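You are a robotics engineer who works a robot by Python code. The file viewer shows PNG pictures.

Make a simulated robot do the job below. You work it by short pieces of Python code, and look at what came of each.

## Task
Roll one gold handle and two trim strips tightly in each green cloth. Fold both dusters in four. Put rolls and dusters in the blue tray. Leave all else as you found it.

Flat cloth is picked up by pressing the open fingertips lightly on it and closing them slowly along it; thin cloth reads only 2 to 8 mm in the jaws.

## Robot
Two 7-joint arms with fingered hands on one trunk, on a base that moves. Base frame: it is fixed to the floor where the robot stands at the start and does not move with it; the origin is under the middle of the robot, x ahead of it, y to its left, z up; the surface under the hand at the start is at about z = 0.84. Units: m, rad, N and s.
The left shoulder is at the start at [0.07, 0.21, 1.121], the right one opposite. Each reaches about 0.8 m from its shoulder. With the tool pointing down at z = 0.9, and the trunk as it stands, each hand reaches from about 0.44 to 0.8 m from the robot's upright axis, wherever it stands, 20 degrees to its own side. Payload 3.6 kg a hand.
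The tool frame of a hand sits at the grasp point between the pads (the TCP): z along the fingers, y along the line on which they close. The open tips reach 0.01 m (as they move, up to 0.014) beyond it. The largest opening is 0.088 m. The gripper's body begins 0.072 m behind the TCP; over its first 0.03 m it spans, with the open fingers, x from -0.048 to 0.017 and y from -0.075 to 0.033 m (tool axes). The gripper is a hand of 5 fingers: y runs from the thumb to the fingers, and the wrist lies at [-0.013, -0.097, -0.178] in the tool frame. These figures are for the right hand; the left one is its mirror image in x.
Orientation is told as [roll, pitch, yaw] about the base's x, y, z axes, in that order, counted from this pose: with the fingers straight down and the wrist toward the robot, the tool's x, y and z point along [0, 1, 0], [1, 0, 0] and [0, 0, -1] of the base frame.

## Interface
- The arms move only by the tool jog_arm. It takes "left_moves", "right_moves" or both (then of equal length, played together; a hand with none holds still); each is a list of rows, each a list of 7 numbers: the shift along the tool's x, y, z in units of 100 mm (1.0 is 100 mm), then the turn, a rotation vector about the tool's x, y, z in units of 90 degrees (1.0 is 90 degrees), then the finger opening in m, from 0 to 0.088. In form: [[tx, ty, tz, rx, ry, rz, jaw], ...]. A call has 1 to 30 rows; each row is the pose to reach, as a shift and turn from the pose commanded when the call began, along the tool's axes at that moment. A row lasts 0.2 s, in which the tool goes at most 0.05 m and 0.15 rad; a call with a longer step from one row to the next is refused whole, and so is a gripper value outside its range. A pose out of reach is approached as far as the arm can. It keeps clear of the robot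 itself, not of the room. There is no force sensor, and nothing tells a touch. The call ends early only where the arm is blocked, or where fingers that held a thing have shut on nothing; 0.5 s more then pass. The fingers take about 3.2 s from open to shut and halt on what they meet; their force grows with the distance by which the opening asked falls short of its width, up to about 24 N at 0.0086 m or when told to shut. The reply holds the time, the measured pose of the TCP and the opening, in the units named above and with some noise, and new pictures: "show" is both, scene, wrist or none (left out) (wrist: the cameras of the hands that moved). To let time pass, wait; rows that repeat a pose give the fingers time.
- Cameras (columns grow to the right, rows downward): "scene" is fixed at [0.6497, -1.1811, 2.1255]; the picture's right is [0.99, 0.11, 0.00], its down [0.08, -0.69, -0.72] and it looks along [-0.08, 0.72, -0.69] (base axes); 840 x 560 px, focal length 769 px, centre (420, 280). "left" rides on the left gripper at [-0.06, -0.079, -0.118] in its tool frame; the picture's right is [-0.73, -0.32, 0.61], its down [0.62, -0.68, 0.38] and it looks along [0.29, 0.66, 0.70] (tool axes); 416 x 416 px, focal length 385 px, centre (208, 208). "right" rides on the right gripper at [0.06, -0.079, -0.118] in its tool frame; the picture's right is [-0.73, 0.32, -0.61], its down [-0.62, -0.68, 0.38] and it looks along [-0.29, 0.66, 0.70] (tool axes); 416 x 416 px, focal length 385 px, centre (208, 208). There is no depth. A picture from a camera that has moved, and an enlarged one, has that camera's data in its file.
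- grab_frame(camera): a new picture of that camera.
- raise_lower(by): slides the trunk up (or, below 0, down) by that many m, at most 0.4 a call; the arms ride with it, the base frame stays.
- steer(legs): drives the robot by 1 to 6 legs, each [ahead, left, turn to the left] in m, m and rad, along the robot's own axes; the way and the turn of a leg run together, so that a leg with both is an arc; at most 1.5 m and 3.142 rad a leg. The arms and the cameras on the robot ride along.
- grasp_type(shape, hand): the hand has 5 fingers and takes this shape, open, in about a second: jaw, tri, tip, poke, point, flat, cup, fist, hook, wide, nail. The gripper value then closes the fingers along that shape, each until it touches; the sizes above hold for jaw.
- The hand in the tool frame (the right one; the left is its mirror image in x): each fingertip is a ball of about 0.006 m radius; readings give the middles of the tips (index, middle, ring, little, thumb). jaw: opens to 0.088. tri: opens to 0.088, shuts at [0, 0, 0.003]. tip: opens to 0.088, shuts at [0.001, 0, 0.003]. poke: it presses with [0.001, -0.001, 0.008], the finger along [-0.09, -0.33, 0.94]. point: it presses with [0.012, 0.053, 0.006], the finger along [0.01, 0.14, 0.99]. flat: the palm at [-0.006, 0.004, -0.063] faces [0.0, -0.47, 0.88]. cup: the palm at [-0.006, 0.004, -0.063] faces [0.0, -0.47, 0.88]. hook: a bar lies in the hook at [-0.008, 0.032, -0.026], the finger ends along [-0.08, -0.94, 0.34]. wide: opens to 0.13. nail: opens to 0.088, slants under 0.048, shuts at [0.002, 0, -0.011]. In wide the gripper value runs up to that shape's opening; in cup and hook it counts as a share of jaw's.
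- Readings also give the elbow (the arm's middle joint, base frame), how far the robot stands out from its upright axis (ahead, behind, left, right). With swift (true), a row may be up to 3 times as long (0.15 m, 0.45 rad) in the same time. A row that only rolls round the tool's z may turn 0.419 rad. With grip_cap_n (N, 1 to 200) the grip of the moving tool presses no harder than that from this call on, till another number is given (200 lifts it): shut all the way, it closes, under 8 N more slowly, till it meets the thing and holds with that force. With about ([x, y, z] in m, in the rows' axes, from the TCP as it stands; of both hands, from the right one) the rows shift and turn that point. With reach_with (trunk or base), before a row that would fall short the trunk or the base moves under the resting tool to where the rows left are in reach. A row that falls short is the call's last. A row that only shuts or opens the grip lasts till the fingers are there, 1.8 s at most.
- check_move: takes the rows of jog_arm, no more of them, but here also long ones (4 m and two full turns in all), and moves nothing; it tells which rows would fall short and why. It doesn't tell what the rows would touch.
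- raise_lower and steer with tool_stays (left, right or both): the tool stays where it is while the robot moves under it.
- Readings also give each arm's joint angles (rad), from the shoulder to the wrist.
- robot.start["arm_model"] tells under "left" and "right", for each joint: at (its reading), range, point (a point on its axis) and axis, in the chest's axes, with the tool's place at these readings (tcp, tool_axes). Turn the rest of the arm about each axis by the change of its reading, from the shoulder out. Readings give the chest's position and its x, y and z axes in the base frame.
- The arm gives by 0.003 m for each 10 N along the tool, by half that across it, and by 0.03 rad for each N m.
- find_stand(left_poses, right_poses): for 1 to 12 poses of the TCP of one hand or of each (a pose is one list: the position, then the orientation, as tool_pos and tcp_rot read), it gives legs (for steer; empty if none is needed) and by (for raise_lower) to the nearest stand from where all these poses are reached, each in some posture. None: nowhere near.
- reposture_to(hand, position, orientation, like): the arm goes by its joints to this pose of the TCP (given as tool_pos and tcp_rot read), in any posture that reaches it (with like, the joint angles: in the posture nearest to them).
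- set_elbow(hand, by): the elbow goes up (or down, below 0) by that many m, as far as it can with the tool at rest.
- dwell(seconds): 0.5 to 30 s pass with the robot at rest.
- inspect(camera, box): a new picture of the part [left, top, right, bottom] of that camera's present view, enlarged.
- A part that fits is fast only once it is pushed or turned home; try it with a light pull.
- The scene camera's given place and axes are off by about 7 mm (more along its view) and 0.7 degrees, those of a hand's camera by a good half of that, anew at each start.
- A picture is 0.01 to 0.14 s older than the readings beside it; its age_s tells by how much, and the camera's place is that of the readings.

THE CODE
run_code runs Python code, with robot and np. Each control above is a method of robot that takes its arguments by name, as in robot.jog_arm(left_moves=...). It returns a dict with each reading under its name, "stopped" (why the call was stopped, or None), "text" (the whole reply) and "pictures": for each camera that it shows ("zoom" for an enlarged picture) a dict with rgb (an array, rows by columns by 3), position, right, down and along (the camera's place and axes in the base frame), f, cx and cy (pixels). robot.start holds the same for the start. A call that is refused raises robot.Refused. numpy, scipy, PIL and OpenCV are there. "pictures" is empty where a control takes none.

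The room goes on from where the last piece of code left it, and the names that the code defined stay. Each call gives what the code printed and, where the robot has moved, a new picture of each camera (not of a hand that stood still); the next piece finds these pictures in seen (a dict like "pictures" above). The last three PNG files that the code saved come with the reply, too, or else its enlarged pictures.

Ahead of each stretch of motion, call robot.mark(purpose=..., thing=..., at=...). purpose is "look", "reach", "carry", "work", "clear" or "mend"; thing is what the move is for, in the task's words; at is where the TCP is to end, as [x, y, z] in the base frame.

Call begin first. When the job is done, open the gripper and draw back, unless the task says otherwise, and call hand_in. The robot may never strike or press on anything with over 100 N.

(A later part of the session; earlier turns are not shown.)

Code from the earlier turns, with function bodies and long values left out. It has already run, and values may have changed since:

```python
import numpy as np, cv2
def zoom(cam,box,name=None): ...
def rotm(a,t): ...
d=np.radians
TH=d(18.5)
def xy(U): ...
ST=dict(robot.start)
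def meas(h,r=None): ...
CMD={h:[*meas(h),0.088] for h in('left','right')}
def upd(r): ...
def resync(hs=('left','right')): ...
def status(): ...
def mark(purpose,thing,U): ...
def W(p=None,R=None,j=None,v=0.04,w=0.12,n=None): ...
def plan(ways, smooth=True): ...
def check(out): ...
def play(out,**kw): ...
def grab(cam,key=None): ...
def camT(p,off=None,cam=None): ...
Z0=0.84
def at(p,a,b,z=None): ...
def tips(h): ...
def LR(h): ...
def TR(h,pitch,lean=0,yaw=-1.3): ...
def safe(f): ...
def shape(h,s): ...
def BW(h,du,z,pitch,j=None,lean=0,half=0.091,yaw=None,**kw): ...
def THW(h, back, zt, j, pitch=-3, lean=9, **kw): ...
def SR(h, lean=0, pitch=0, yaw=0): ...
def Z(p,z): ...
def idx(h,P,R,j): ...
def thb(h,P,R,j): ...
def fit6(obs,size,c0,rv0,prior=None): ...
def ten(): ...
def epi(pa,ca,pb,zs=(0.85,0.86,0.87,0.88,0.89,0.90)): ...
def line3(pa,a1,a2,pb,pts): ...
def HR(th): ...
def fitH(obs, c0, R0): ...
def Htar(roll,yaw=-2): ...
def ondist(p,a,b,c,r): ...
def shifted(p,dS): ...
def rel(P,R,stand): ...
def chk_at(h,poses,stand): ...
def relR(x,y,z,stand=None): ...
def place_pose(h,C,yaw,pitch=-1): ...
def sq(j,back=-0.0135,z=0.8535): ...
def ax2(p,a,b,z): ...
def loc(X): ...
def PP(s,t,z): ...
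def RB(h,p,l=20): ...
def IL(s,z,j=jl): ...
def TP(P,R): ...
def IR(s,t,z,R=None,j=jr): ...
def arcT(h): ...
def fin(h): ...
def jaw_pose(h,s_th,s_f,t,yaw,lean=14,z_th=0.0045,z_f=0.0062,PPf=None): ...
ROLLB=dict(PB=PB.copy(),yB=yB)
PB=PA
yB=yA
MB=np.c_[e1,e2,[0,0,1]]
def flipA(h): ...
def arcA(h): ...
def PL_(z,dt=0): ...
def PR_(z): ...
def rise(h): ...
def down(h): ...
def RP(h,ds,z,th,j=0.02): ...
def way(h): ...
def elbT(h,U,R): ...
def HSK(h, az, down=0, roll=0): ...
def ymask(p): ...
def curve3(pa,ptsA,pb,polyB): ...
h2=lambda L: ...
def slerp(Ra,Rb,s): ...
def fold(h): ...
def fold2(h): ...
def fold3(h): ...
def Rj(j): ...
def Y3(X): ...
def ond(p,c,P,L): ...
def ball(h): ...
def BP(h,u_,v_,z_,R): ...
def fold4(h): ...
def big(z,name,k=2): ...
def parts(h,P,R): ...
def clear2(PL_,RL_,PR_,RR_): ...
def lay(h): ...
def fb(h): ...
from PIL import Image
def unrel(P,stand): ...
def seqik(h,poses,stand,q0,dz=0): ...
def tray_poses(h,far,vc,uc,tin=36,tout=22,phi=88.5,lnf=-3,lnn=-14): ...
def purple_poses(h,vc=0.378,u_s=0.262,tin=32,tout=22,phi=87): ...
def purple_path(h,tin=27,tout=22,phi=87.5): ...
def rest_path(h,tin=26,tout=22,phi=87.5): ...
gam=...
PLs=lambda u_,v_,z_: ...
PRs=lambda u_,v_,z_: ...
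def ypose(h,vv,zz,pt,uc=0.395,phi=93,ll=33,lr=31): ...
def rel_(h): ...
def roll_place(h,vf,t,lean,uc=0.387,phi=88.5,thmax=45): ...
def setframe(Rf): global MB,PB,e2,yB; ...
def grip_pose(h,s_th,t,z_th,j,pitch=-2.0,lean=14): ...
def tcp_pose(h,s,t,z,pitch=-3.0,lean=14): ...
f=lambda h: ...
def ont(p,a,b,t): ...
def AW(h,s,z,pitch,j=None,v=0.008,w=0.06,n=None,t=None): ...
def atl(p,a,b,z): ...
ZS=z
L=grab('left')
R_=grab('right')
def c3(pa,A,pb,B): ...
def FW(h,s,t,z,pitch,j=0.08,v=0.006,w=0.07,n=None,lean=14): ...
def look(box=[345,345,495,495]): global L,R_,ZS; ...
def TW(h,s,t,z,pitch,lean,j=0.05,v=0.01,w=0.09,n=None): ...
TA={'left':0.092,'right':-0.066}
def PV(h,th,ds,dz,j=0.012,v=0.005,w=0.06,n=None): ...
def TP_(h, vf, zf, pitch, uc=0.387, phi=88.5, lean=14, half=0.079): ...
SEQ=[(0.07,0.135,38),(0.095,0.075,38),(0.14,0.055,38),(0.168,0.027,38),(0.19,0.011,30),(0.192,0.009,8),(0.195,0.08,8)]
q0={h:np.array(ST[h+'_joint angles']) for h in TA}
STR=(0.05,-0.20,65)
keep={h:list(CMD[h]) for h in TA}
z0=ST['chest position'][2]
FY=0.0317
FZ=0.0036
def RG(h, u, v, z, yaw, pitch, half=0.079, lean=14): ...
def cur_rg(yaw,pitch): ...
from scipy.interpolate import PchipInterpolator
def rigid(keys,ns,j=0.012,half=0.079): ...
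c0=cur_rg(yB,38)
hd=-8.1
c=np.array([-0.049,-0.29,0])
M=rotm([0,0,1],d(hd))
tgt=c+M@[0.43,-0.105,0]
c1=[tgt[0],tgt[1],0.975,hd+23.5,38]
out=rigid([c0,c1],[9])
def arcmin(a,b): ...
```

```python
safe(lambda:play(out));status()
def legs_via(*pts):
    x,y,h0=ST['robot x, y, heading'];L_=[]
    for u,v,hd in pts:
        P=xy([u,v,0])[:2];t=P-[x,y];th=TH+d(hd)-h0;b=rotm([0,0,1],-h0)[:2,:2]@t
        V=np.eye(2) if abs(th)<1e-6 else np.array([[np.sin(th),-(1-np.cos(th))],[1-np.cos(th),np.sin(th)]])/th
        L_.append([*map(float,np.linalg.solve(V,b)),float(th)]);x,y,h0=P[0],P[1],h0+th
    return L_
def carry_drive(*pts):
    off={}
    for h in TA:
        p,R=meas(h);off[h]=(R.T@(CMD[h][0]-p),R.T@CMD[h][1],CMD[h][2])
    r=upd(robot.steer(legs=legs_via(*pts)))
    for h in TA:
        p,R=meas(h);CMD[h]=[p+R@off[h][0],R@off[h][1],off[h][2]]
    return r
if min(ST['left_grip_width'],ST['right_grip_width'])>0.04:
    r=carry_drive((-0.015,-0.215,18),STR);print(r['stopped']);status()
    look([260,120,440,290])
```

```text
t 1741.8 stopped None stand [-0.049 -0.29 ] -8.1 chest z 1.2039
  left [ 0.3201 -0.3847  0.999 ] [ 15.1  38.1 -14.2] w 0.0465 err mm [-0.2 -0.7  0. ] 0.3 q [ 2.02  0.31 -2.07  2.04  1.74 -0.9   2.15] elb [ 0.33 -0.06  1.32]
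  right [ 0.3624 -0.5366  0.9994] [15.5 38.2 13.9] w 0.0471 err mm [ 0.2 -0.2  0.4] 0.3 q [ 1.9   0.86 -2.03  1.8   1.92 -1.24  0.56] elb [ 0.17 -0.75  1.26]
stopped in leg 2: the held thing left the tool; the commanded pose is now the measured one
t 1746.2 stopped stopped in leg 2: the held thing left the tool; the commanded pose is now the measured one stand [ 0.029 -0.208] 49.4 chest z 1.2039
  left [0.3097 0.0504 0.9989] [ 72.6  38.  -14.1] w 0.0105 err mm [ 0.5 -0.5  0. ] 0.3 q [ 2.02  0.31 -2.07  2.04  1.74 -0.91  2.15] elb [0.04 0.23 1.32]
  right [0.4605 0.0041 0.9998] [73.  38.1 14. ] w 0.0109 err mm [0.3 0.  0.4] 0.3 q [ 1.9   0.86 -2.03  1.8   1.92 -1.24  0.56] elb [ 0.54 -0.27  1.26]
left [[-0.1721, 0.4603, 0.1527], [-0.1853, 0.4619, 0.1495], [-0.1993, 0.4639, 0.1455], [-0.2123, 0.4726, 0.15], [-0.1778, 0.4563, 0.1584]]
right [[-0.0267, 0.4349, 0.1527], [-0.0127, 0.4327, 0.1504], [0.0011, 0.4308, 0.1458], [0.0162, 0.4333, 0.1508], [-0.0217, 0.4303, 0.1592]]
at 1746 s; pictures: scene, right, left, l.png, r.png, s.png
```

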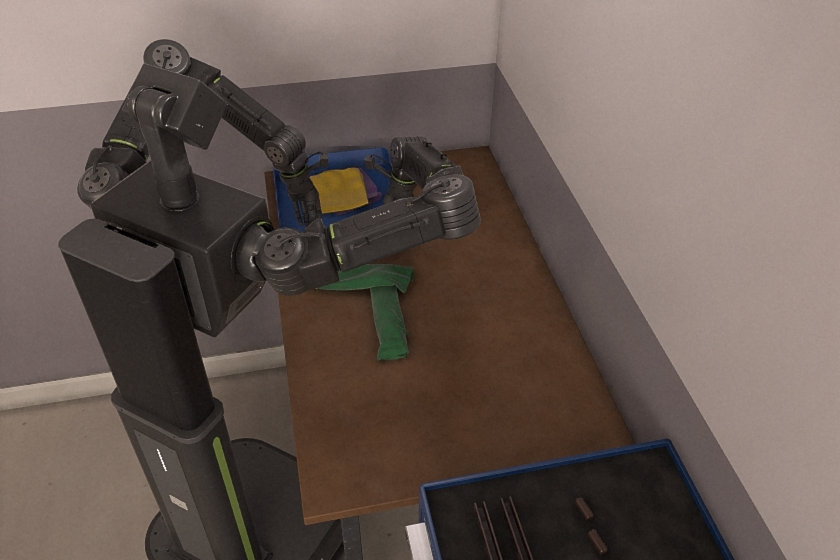

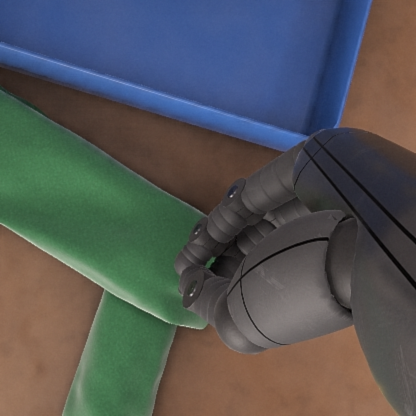

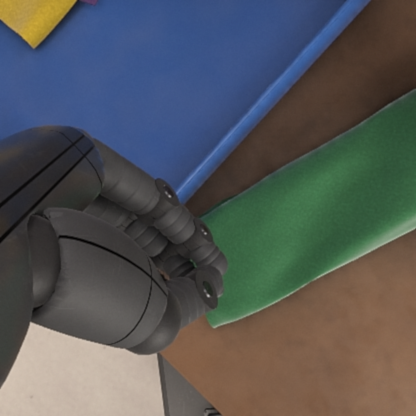

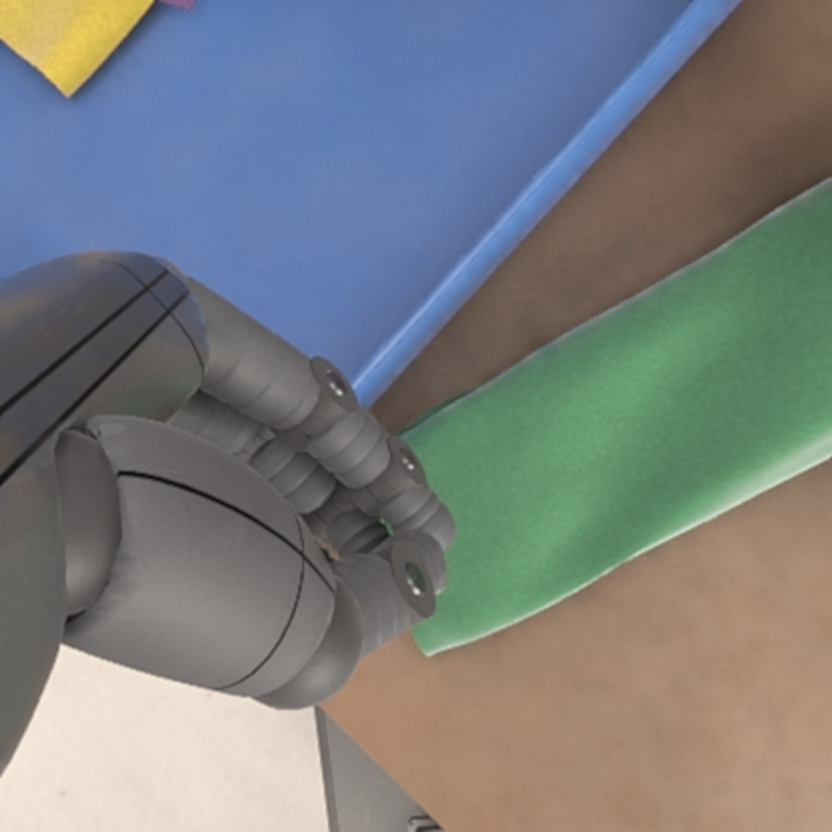

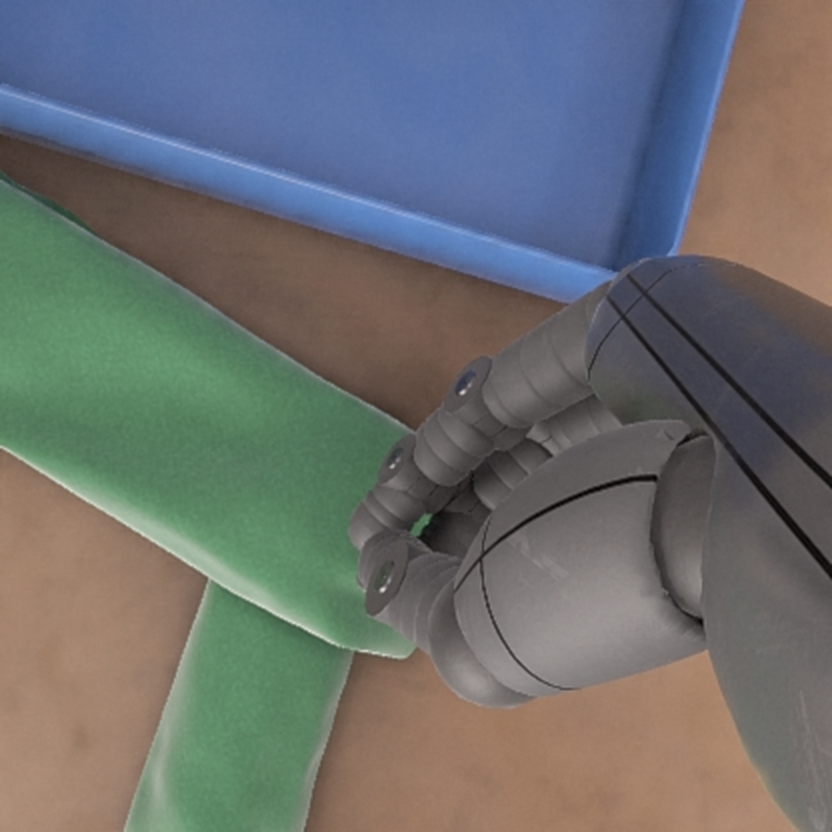

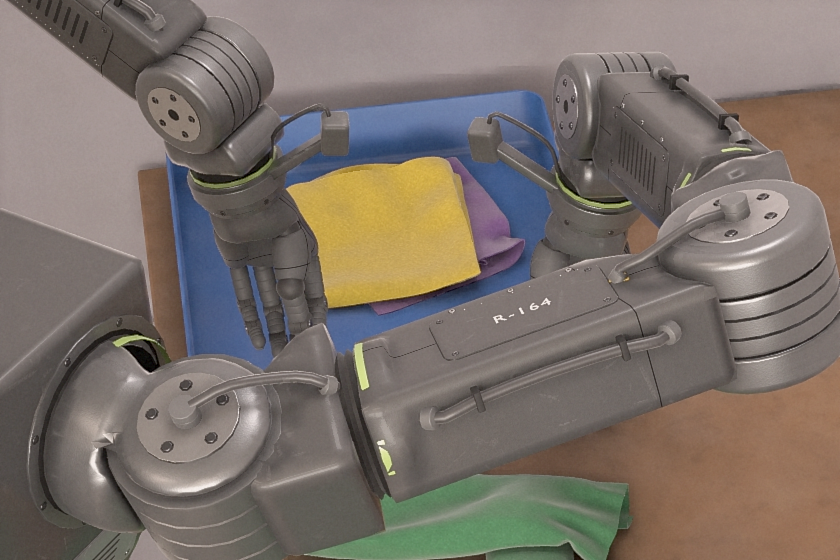

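```python
z1=zoom('scene',[305,245,425,325]);gam(z1,'s1.png',0.65);z1['cam']='scene'
z2=zoom('scene',[380,255,425,300]);gam(z2,'s2.png',0.65);z2['cam']='scene'
z3=zoom('left',[180,70,416,340]);gam(z3,'l.png',0.7,2);z3['cam']='left'
print('front L',[at(L,*c,Z0+0.015).round(3).tolist() for c in((200,218),(240,194),(300,160),(360,127),(415,90))])
print('rear L',[at(L,*c,Z0+0.012).round(3).tolist() for c in((213,327),(260,311),(320,278),(415,228))])
print('front R',[at(R_,*c,Z0+0.025).round(3).tolist() for c in((0,88),(45,116),(120,163),(205,215))])
print('rear R',[at(R_,*c,Z0+0.025).round(3).tolist() for c in((0,223),(50,255),(105,290),(170,323),(203,328))])
print('rim R',[at(R_,*c,0.90).round(3).tolist() for c in((0,45),(150,93),(300,135))],'rim L',[at(L,*c,0.90).round(3).tolist() for c in((185,192),(270,95),(355,3))])
```

```text
front L [[0.31, 0.084, 0.854], [0.344, 0.073, 0.854], [0.392, 0.057, 0.854], [0.438, 0.041, 0.854], [0.482, 0.03, 0.854]]
rear L [[0.253, 0.02, 0.851], [0.288, 0.002, 0.851], [0.337, -0.013, 0.851], [0.409, -0.037, 0.851]]
front R [[0.313, 0.081, 0.864], [0.347, 0.071, 0.864], [0.405, 0.052, 0.864], [0.474, 0.03, 0.864]]
rear R [[0.336, -0.01, 0.864], [0.374, -0.024, 0.864], [0.417, -0.04, 0.864], [0.469, -0.054, 0.864], [0.494, -0.052, 0.864]]
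rim R [[0.322, 0.1, 0.9], [0.416, 0.097, 0.9], [0.519, 0.098, 0.9]] rim L [[0.321, 0.098, 0.9], [0.403, 0.098, 0.9], [0.478, 0.096, 0.9]]
at 1746 s; pictures: s1.png, s2.png, l.png
```

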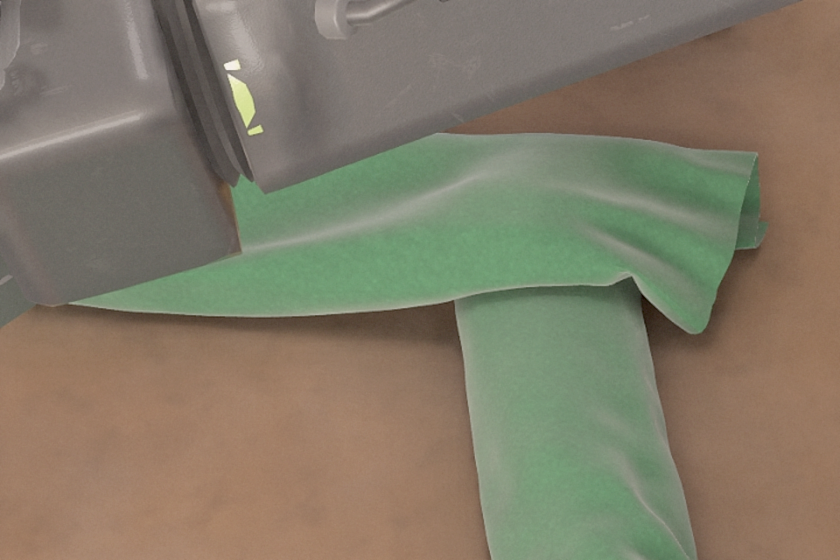

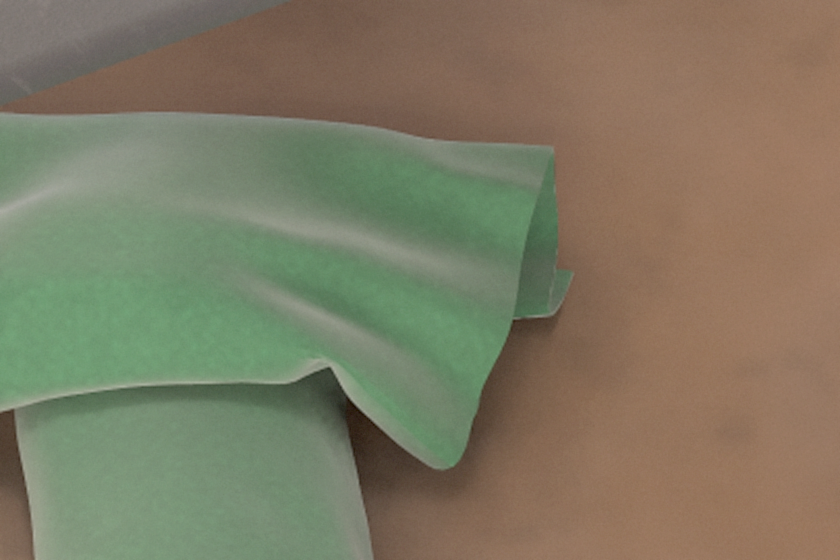

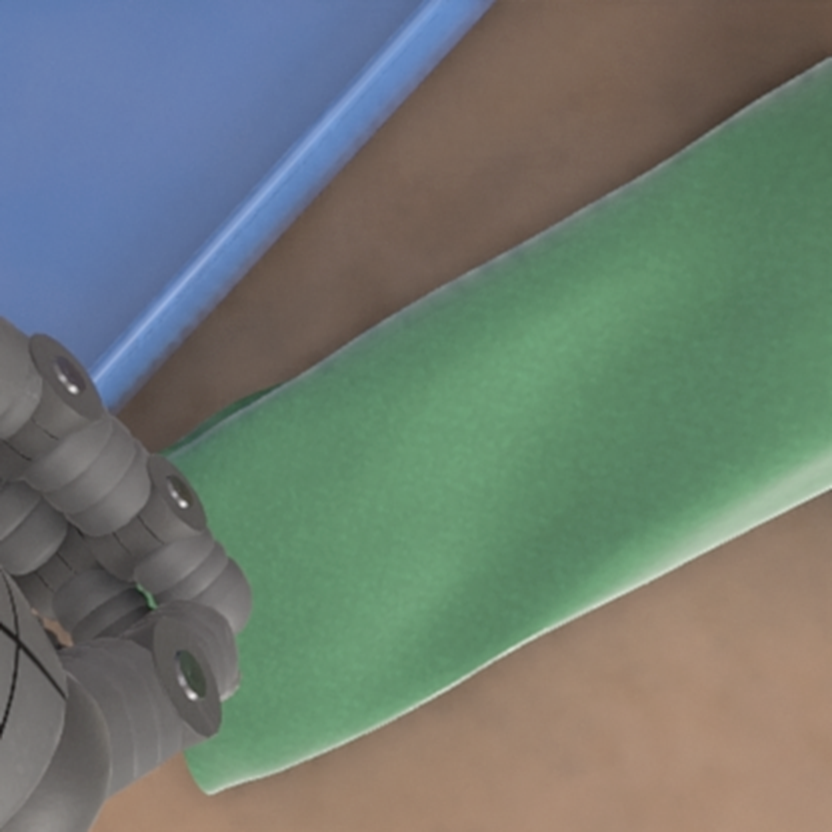

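```python
import cv2
def projT(p,U):
    X=np.asarray(U,float)@rotm([0,0,1],TH).T-np.array(p['position'])
    a=X@np.array(p['along']);return p['cx']+p['f']*(X@np.array(p['right']))/a,p['cy']+p['f']*(X@np.array(p['down']))/a
print(projT(L,at(L,300,200,0.86)))
def avgzoom(cam,box,n=4):
    zs=[zoom(cam,box) for k in range(n)];z=dict(zs[0]);z['g']=np.mean([a['rgb'].astype(np.float32) for a in zs],0);z['cam']=cam;return z
za=avgzoom('left',[290,130,400,240]);zb=avgzoom('right',[0,120,130,250])
for z,nm in((za,'l.png'),(zb,'r.png')):
    g=z['g'][...,1];hp=g-cv2.GaussianBlur(g,(0,0),8);print(hp.std());Image.fromarray(np.clip(128+hp*25,0,255).astype(np.uint8)).resize((832,832)).save(nm)
```

```text
(np.float64(302.03282707080785), np.float64(197.7381134333035))
3.3055274
4.960221
at 1746 s; pictures: l.png, r.png
```

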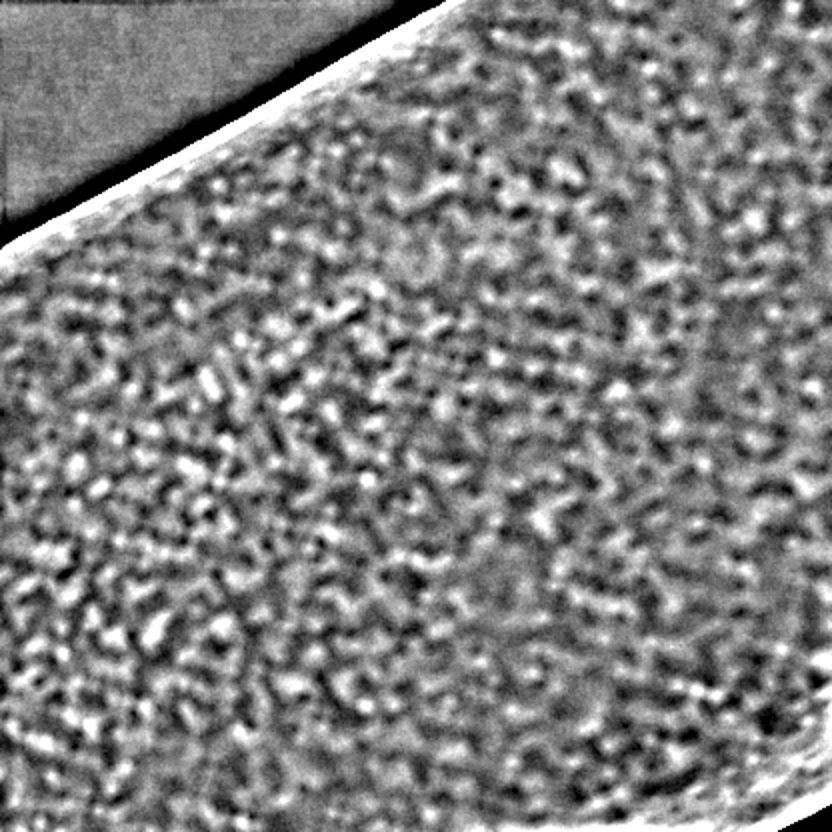

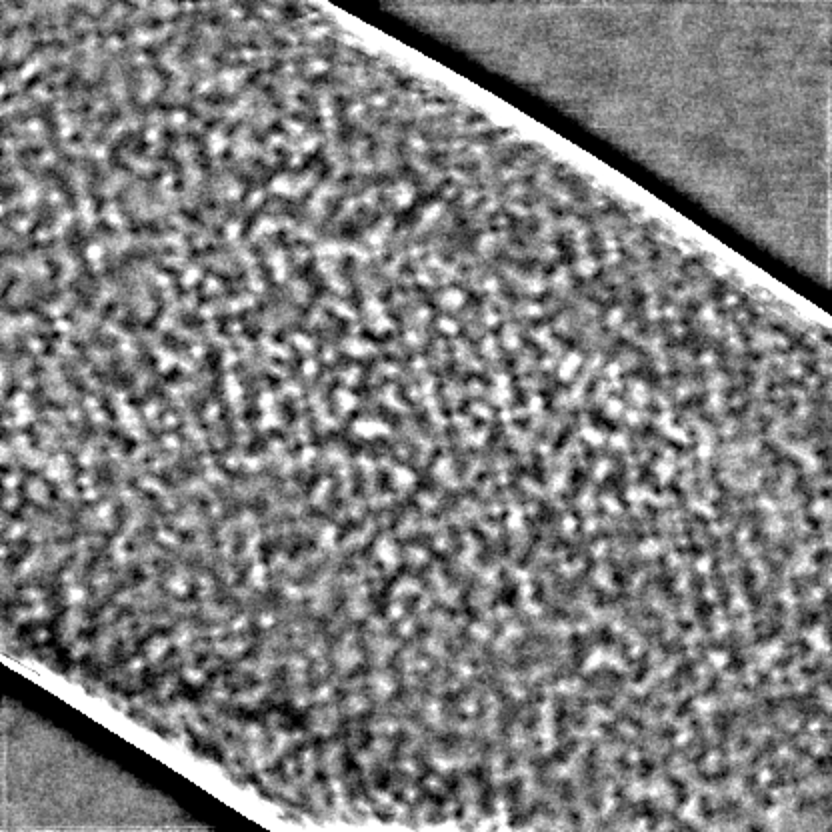

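```python
def projT(p,U):
    o,A=camT(p);X=(np.asarray(U,float)-o)@np.linalg.inv(A).T
    return p['cx']+p['f']*X[...,0]/X[...,2],p['cy']+p['f']*X[...,1]/X[...,2]
def hp_(z,s1=0.8,s2=5):
    g=z['g'][...,1];g=np.log(g+8);a=cv2.GaussianBlur(g,(0,0),s1)-cv2.GaussianBlur(g,(0,0),s2);return np.clip(a,-0.03,0.03).astype(np.float32)
def sweep(za,zb,srange,trange,zs,res=0.0006,win=15,off=0.0):
    S,T=np.meshgrid(np.arange(*srange,res),np.arange(*trange,res),indexing='ij');ha,hb=hp_(za),hp_(zb);best=np.full(S.shape,-1.);bz=np.zeros(S.shape)
    bl=lambda x:cv2.blur(x,(win,win))
    for z in zs:
        U=PB+np.stack([S,T,np.full(S.shape,z)],-1)@MB.T
        ca,ra=projT(za,U);cb,rb=projT(zb,U+off*MB[:,0])
        a=cv2.remap(ha,ca.astype(np.float32)-0.5,ra.astype(np.float32)-0.5,cv2.INTER_LINEAR);b=cv2.remap(hb,cb.astype(np.float32)-0.5,rb.astype(np.float32)-0.5,cv2.INTER_LINEAR)
        ma,mb=bl(a),bl(b);n=(bl(a*b)-ma*mb)/np.sqrt(np.maximum((bl(a*a)-ma*ma)*(bl(b*b)-mb*mb),1e-13))
        m=n>best;best[m]=n[m];bz[m]=z
    return S,T,bz,best
ROLLA3={'PB':np.array([0.372,-0.024,0.8415]),'yB':72.0};setframe(ROLLA3)
za=avgzoom('left',[200,90,416,306]);zb=avgzoom('right',[0,85,220,305])
for off in np.arange(-0.003,0.0031,0.0005):
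    S,T,bz,bs=sweep(za,zb,(0.01,0.075),(-0.04,0.04),np.arange(0,0.06,0.001),off=off);print(round(off,4),np.median(bs).round(3),end='; ')
```

```text
-0.003 0.284; -0.0025 0.368; -0.002 0.717; -0.0015 0.907; -0.001 0.727; -0.0005 0.371; 0.0 0.273; 0.0005 0.266; 0.001 0.27; 0.0015 0.277; 0.002 0.281; 0.0025 0.27; 0.003 0.273;
at 1746 s; pictures: 2268_zoom.png, 2269_zoom.png, 2270_zoom.png
```

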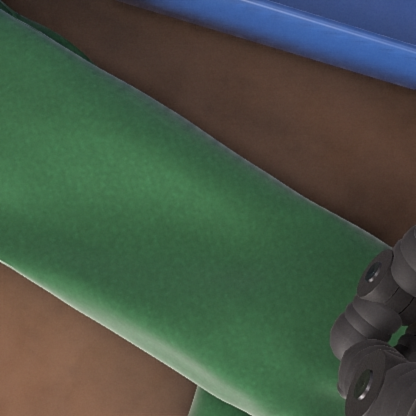

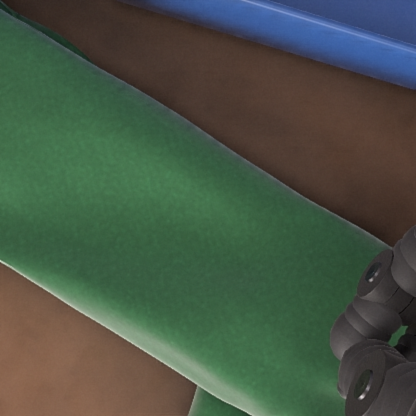

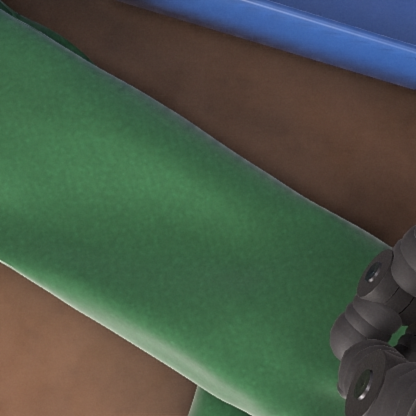

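```python
from PIL import ImageDraw
def hmap(S,T,bz,bs,name,zmax=0.06,thr=0.6,k=3,cuts=()):
    im=cv2.applyColorMap(np.clip(bz/zmax*255,0,255).astype(np.uint8),cv2.COLORMAP_TURBO)[...,::-1].copy();im[bs<thr]=40
    im=Image.fromarray(im[::-1,::-1]).resize((im.shape[1]*k,im.shape[0]*k),Image.NEAREST);dr=ImageDraw.Draw(im);res=S[1,0]-S[0,0]
    for s in np.arange(np.ceil(S.min()/0.02)*0.02,S.max(),0.02): y=(S.max()-s)/res*k;dr.line([0,y,12,y],fill='white');dr.text((14,y-5),'%.2f'%s,fill='white')
    for t in np.arange(np.ceil(T.min()/0.02)*0.02,T.max(),0.02): x=(T.max()-t)/res*k;dr.line([x,0,x,10],fill='white');dr.text((x-10,12),'%.2f'%t,fill='white')
    W_=im.width;H=420;c=Image.new('RGB',(max(W_,900),im.height+H),'white');c.paste(im,(0,0));dr=ImageDraw.Draw(c);sc=5500
    for z in np.arange(0,0.071,0.01): y=im.height+H-25-z*sc;dr.line([40,y,890,y],fill=(220,220,220));dr.text((2,y-5),'%.2f'%z,fill='black')
    for s in np.arange(np.ceil(S.min()/0.01)*0.01,S.max(),0.01): x=45+(s-S.min())*sc;dr.line([x,im.height,x,im.height+H-20],fill=(220,220,220));dr.text((x-10,im.height+H-16),'%.2f'%s,fill='black')
    for n,(t,col) in enumerate(zip(cuts,('red','orange','green','blue','purple','black'))):
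        j=np.argmin(abs(T[0]-t));dr.text((800,im.height+5+12*n),'t=%.2f'%t,fill=col)
        for i in range(S.shape[0]):
            if bs[i,j]>thr: x=45+(S[i,j]-S.min())*sc;y=im.height+H-25-bz[i,j]*sc;dr.ellipse([x-2,y-2,x+2,y+2],fill=col)
    c.save(name)
S,T,bz,bs=sweep(za,zb,(-0.025,0.105),(-0.11,0.1),np.arange(-0.006,0.07,0.0007),off=-0.0015,win=11)
hmap(S,T,bz,bs,'h.png',cuts=(0.06,0.03,0,-0.03,-0.06,-0.08),thr=0.7)
```

```text
at 1746 s; pictures: h.png
```

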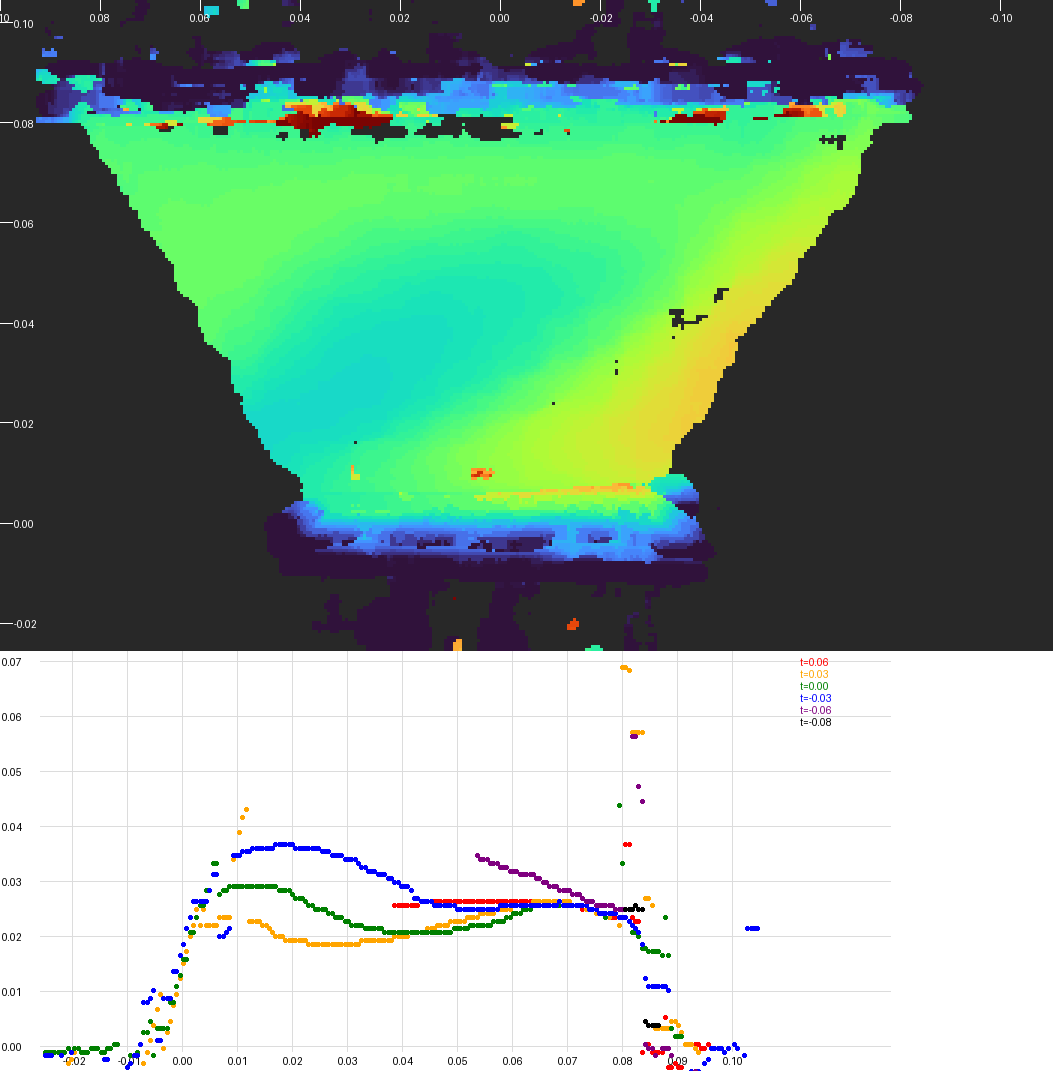

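```python
print('ends',[atl(z2,*c,z).tolist() for c,z in(((553,148),0.025),((450,468),0.02),((573,272),0.002))],atl(L,213,327,0.01))
MBb=rotm([0,0,1],d(ROLLB['yB']))
print('B corners',[loc(ROLLB['PB']+MBb@[s,t,0]).tolist() for s in(-0.003,0.063) for t in(0.125,0.06)])
print('B edges R cam',[atl(R_,*c,0.015).tolist() for c in((105,292),(63,415),(175,327),(152,415))])
q0={h:np.array(ST[h+'_joint angles']) for h in TA}
def P1_(h,u,v,z,yaw,pitch,lean): return np.array([u,v,z]),TR(h,pitch,lean,yaw)
pk=PP(0.043,0.018,0.008)
seq=[P1_('right',*pk[:2],0.93,72,5,14),P1_('right',*pk,72,-3,14),P1_('right',0.385,-0.04,0.885,76,0,10),P1_('right',0.385,-0.04,0.85,76,-3,4),P1_('right',0.385,0.05,0.97,85,15,14),P1_('right',0.387,0.13,0.90,88.5,25,14),P1_('right',0.387,0.165,0.856,88.5,8,14),P1_('right',0.387,0.235,0.856,88.5,0,14)]
for stand in ((0.029,-0.208,49.4),(0.0,-0.24,50),(0.01,-0.25,60),(0.0,-0.25,42),(-0.02,-0.25,55)):
  for dz in (0,-0.06):
    r=seqik('right',seq,stand,q0['right'],dz)
    print(stand,dz,'err',np.round([a[0] for a in r],3).tolist(),'mg',np.round([a[1] for a in r],2).tolist())
```

```text
ends [[0.0779, -0.1381, 0.025], [-0.007, -0.1271, 0.02], [0.0674, -0.143, 0.002]] [0.0054 0.1262 0.01  ]
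B corners [[0.0401, -0.0388, 0.0], [-0.0236, -0.0516, 0.0], [0.0531, -0.1035, 0.0], [-0.0107, -0.1163, 0.0]]
B edges R cam [[-0.0044, -0.0485, 0.015], [-0.0964, -0.0706, 0.015], [-0.0007, -0.1074, 0.015], [-0.0659, -0.1279, 0.015]]
(0.029, -0.208, 49.4) 0 err [0.0, 0.0, 0.0, 0.0, 0.0, 0.0, 0.0, 0.0] mg [0.18, 0.28, 0.1, 0.13, 0.34, 0.32, 0.64, 0.75]
(0.029, -0.208, 49.4) -0.06 err [0.0, 0.0, 0.012, 0.011, 0.0, 0.0, 0.0, 0.0] mg [0.13, 0.15, 0.02, 0.02, 0.32, 0.3, 0.59, 0.69]
(0.0, -0.24, 50) 0 err [0.0, 0.0, 0.0, 0.0, 0.0, 0.0, 0.0, 0.0] mg [0.33, 0.41, 0.23, 0.25, 0.35, 0.3, 0.64, 0.7]
(0.0, -0.24, 50) -0.06 err [0.0, 0.0, 0.0, 0.0, 0.0, 0.0, 0.0, 0.0] mg [0.28, 0.29, 0.14, 0.13, 0.31, 0.27, 0.58, 0.67]
(0.01, -0.25, 60) 0 err [0.0, 0.0, 0.0, 0.0, 0.0, 0.0, 0.0, 0.0] mg [0.2, 0.3, 0.12, 0.15, 0.33, 0.32, 0.67, 0.78]
(0.01, -0.25, 60) -0.06 err [0.0, 0.0, 0.0, 0.0, 0.0, 0.0, 0.0, 0.0] mg [0.15, 0.17, 0.02, 0.02, 0.29, 0.28, 0.59, 0.7]
(0.0, -0.25, 42) 0 err [0.0, 0.0, 0.0, 0.0, 0.0, 0.0, 0.0, 0.0] mg [0.48, 0.55, 0.36, 0.37, 0.35, 0.27, 0.61, 0.37]
(0.0, -0.25, 42) -0.06 err [0.0, 0.0, 0.0, 0.0, 0.0, 0.0, 0.0, 0.0] mg [0.44, 0.44, 0.27, 0.26, 0.32, 0.24, 0.56, 0.45]
(-0.02, -0.25, 55) 0 err [0.0, 0.0, 0.0, 0.0, 0.0, 0.0, 0.0, 0.0] mg [0.34, 0.42, 0.25, 0.26, 0.34, 0.3, 0.65, 0.73]
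(-0.02, -0.25, 55) -0.06 err [0.0, 0.0, 0.0, 0.0, 0.0, 0.0, 0.0, 0.0] mg [0.29, 0.3, 0.16, 0.15, 0.3, 0.26, 0.58, 0.67]
at 1746 s; pictures: none, as the robot has not moved
```

```python
resync()
for h in TA: CMD[h][2]=0.011
def HW(h,s,t,z,pitch,lean=14,j=None,v=0.02,w=0.1,n=None,dyaw=0): return W(PP(s,t,z),TR(h,pitch,lean,yB+dyaw),j,v=v,w=w,n=n)
mark('mend','roll A',PP(0.043,0.013,0.06))
ways={'left':[W([0.235,0.105,1.0],TR('left',25,14,73),0.03,v=0.02,n=10),W(n=5)],
      'right':[HW('right',0.043,-0.005,0.11,10,j=0.062,n=10),HW('right',0.042,0.013,0.058,-3,j=0.088,n=5)]}
out=plan(ways);print(check(out)[:200],len(out['left']))
print([clear2(*out['left'][k][:2],*out['right'][k][:2])[0] for k in range(0,len(out['left']),2)])
```

```text
every row is in reach
left fingertips at the last pose, as now bent (base frame): [[0.194, 0.181, 0.996], [0.181, 0.18, 0.993], [0.167, 0.182, 0.99], [0.152, 0.186, 0.995], [0.19, 0.176, 1.002]]
right 15
[(0.1, 'cam', 'cam'), (0.107, 'cam', 'cam'), (0.116, 'cam', 'cam'), (0.128, 'cam', 'cam'), (0.142, 'cam', 'cam'), (0.156, 'cam', 'cam'), (0.172, 'cam', 'cam'), (0.179, 'tcp', 'cam')]
at 1746 s; pictures: scene
```

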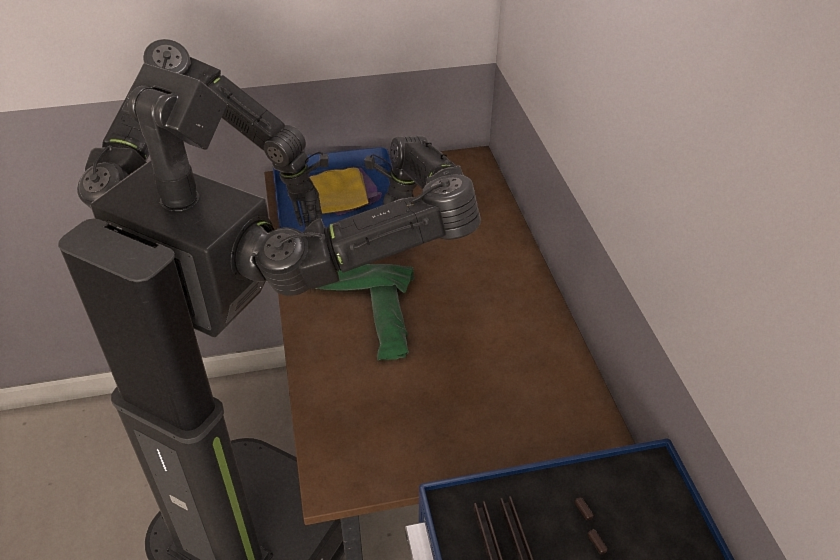

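```python
ways['left']=[W([0.232,0.08,1.0],TR('left',38,14,73),0.011,v=0.02,n=10),W(n=5)]
out=plan(ways);c=check(out);print(c[:100])
def look2(box):
    global L,R_,ZS
    L=grab('left');R_=grab('right');gam(L,'l.png',0.75,2);gam(R_,'r.png',0.75,2)
    ZS=zoom('scene',box);gam(ZS,'s.png',0.75);ZS['cam']='scene'
if c.startswith('every'):
    safe(lambda:play(out));status();print([loc(t).tolist() for t in tips('right')]);look2([280,200,460,330])
```

```text
every row is in reach
left fingertips at the last pose, as now bent (base frame): [[0.2, 0.155, 0.99
t 1749.8 stopped None stand [ 0.029 -0.208] 49.4 chest z 1.2042
  left [0.2316 0.0794 1.0002] [ 73.1  38.  -14.2] w 0.0121 err mm [-0.4 -0.6  0.2] 0.3 q [ 2.1   0.57 -2.16  2.28  1.66 -0.9   2.15] elb [-0.04  0.26  1.33]
  right [0.3723 0.0195 0.8994] [72.2 -3.2 14. ] w 0.0877 err mm [-0.3 -0.5 -0.1] 0.3 q [ 1.48  1.05 -2.04  2.35  0.44 -0.74  1.47] elb [ 0.54 -0.33  1.18]
[[0.0901, 0.0196, 0.0598], [0.0911, 0.0045, 0.0541], [0.092, -0.0086, 0.0541], [0.0895, -0.0255, 0.0674], [-0.0083, 0.0129, 0.0538]]
at 1750 s; pictures: scene, right, left, l.png, r.png, s.png
```

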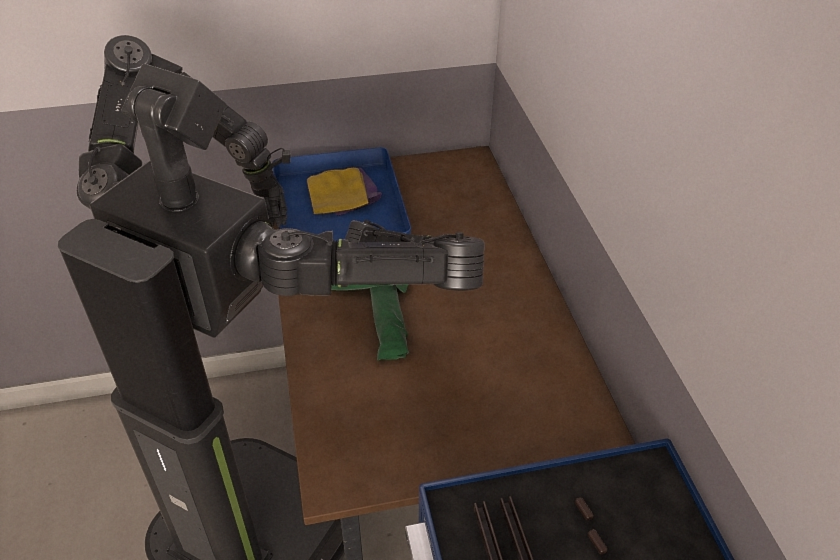

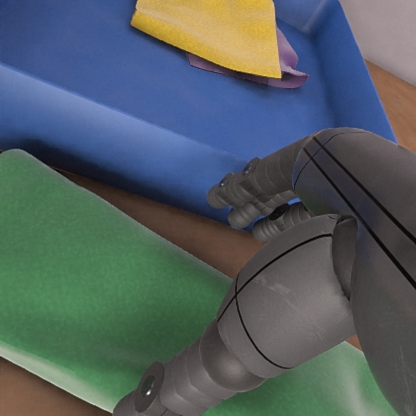

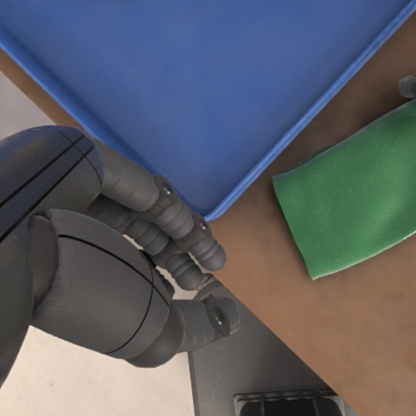

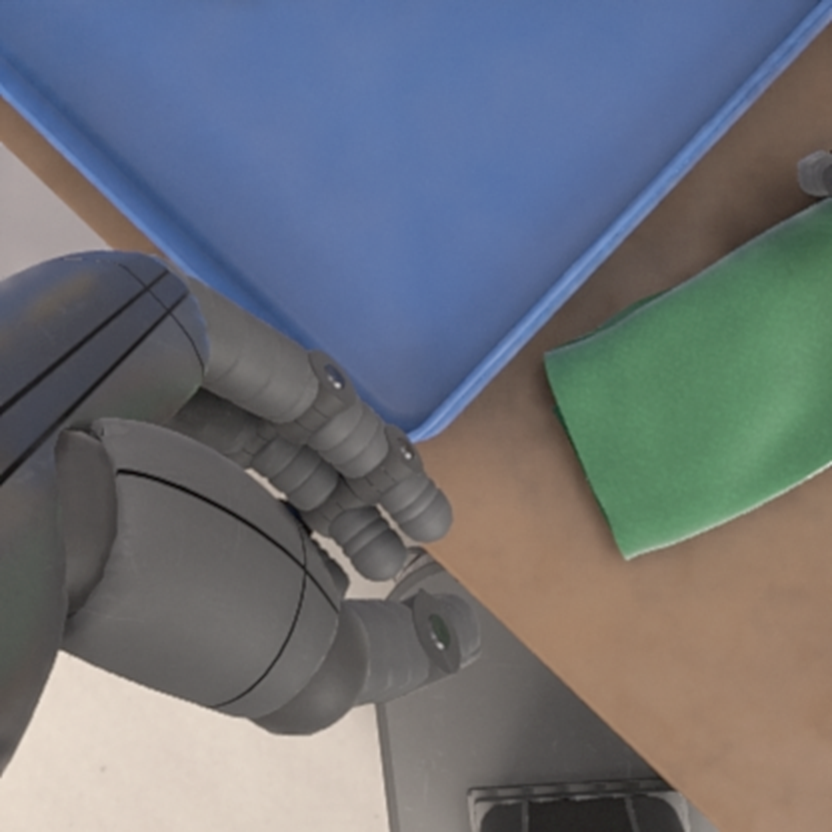

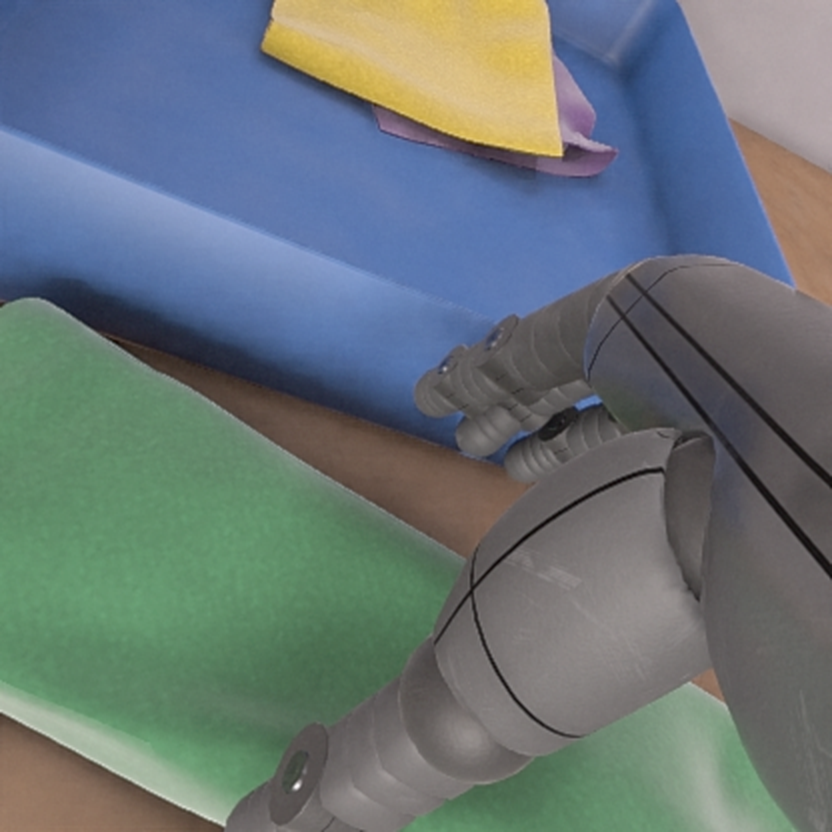

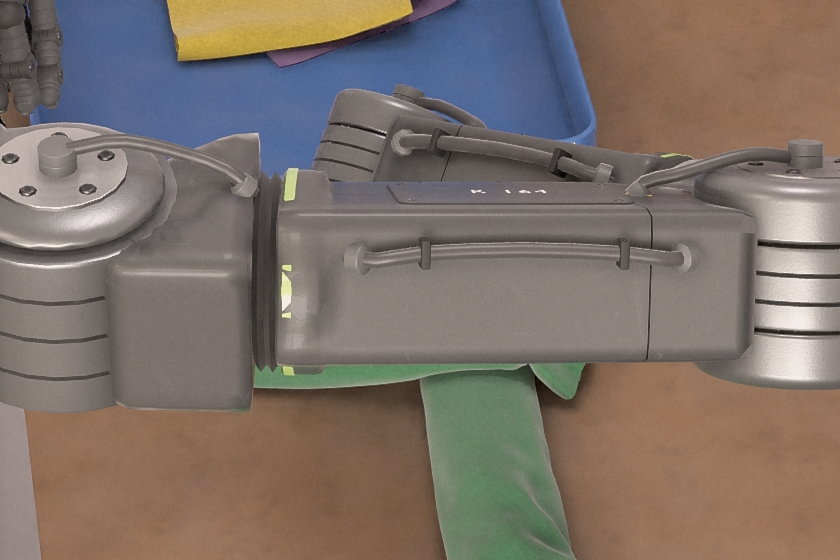

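```python
zc=avgzoom('left',[256,110,416,290])
def autosweep(za,zb,sr,tr,zr=(-0.006,0.07),probe=None,win=11):
    ps,pt=probe or (sr,tr);best=(0,0)
    for off in np.arange(-0.003,0.0031,0.0005):
        bs=sweep(za,zb,ps,pt,np.arange(*zr,0.0012),res=0.0008,win=11,off=off)[3];m=np.percentile(bs,60)
        if m>best[0]: best=(m,off)
    print('match',np.round(best,4));return sweep(za,zb,sr,tr,np.arange(*zr,0.0007),off=best[1],win=win)
S,T,bz,bs=autosweep(za,zc,(-0.02,0.105),(0.02,0.15),probe=((0.02,0.07),(0.05,0.1)))
hmap(S,T,bz,bs,'h.png',cuts=(0.125,0.11,0.095,0.08,0.065,0.05),thr=0.7,zmax=0.04)
```

```text
match [0.926 0.   ]
at 1750 s; pictures: h.png
```

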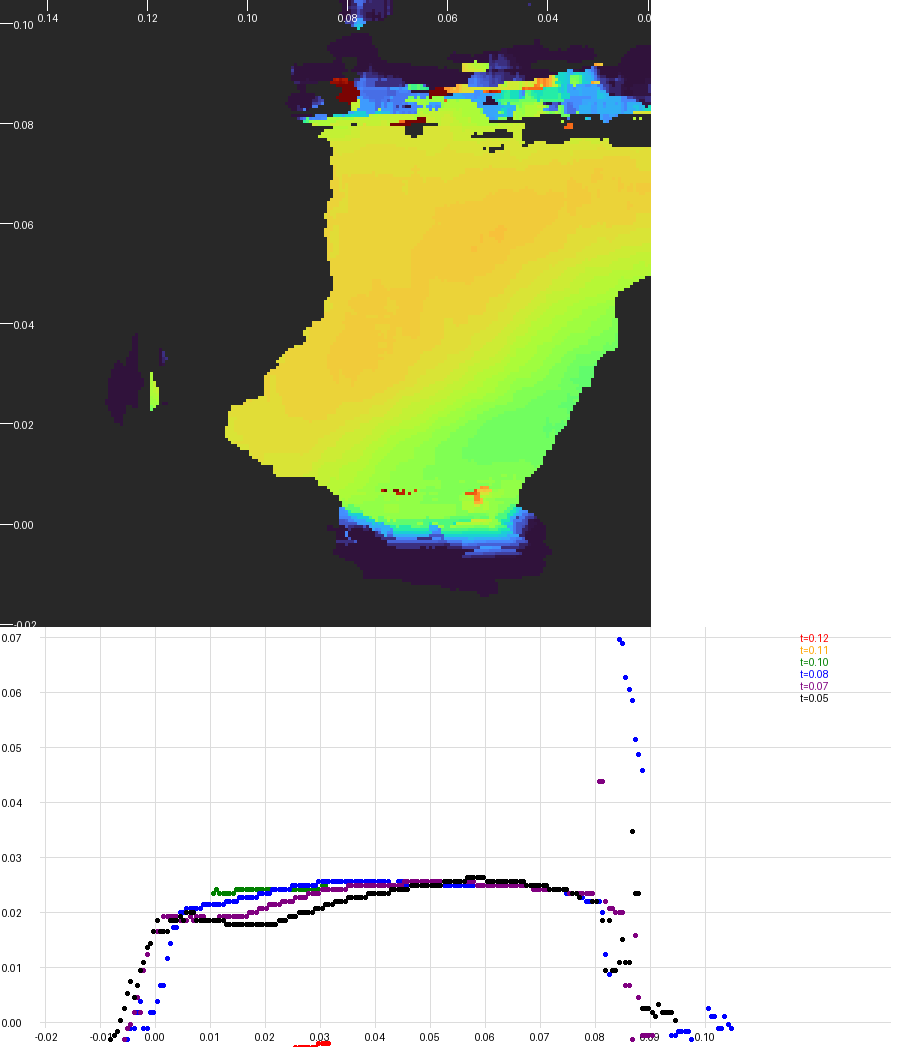

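```python
mark('mend','roll A',PP(0.046,0.012,0.008))
ways={'right':[HW('right',0.0425,0.012,0.03,-3,j=0.088,v=0.011),HW('right',0.0425,0.012,0.008,-3,j=0.088,v=0.006),HW('right',0.046,0.012,0.008,-3,j=0.055,n=8),HW('right',0.048,0.012,0.0082,-3,j=0.025,n=10)]}
out=plan(ways,smooth=False);c=check(out);print(c[:60])
safe(lambda:play(out,grip_cap_n=15));status();print([loc(t).tolist() for t in tips('right')]);look2([280,200,460,330])
```

```text
every row is in reach
right fingertips at the last pose, as 
t 1760.4 stopped None stand [ 0.029 -0.208] 49.4 chest z 1.2046
  left [0.2313 0.0797 1.0001] [ 73.1  38.  -14.2] w 0.0121 err mm [-0.7 -0.3  0.1] 0.3 q [ 2.1   0.57 -2.17  2.28  1.66 -0.9   2.15] elb [-0.04  0.26  1.33]
  right [0.3748 0.0257 0.8519] [72.3 -3.5 13.9] w 0.0236 err mm [-0.6  0.3  2.2] 0.6 q [ 1.34  0.99 -2.04  2.23  0.27 -0.69  1.55] elb [ 0.54 -0.31  1.15]
[[0.065, 0.0178, 0.0103], [0.0653, 0.0047, 0.0076], [0.0651, -0.0093, 0.0046], [0.0635, -0.0246, 0.0131], [0.0338, 0.0134, 0.0075]]
at 1761 s; pictures: scene, right, l.png, r.png, s.png
```

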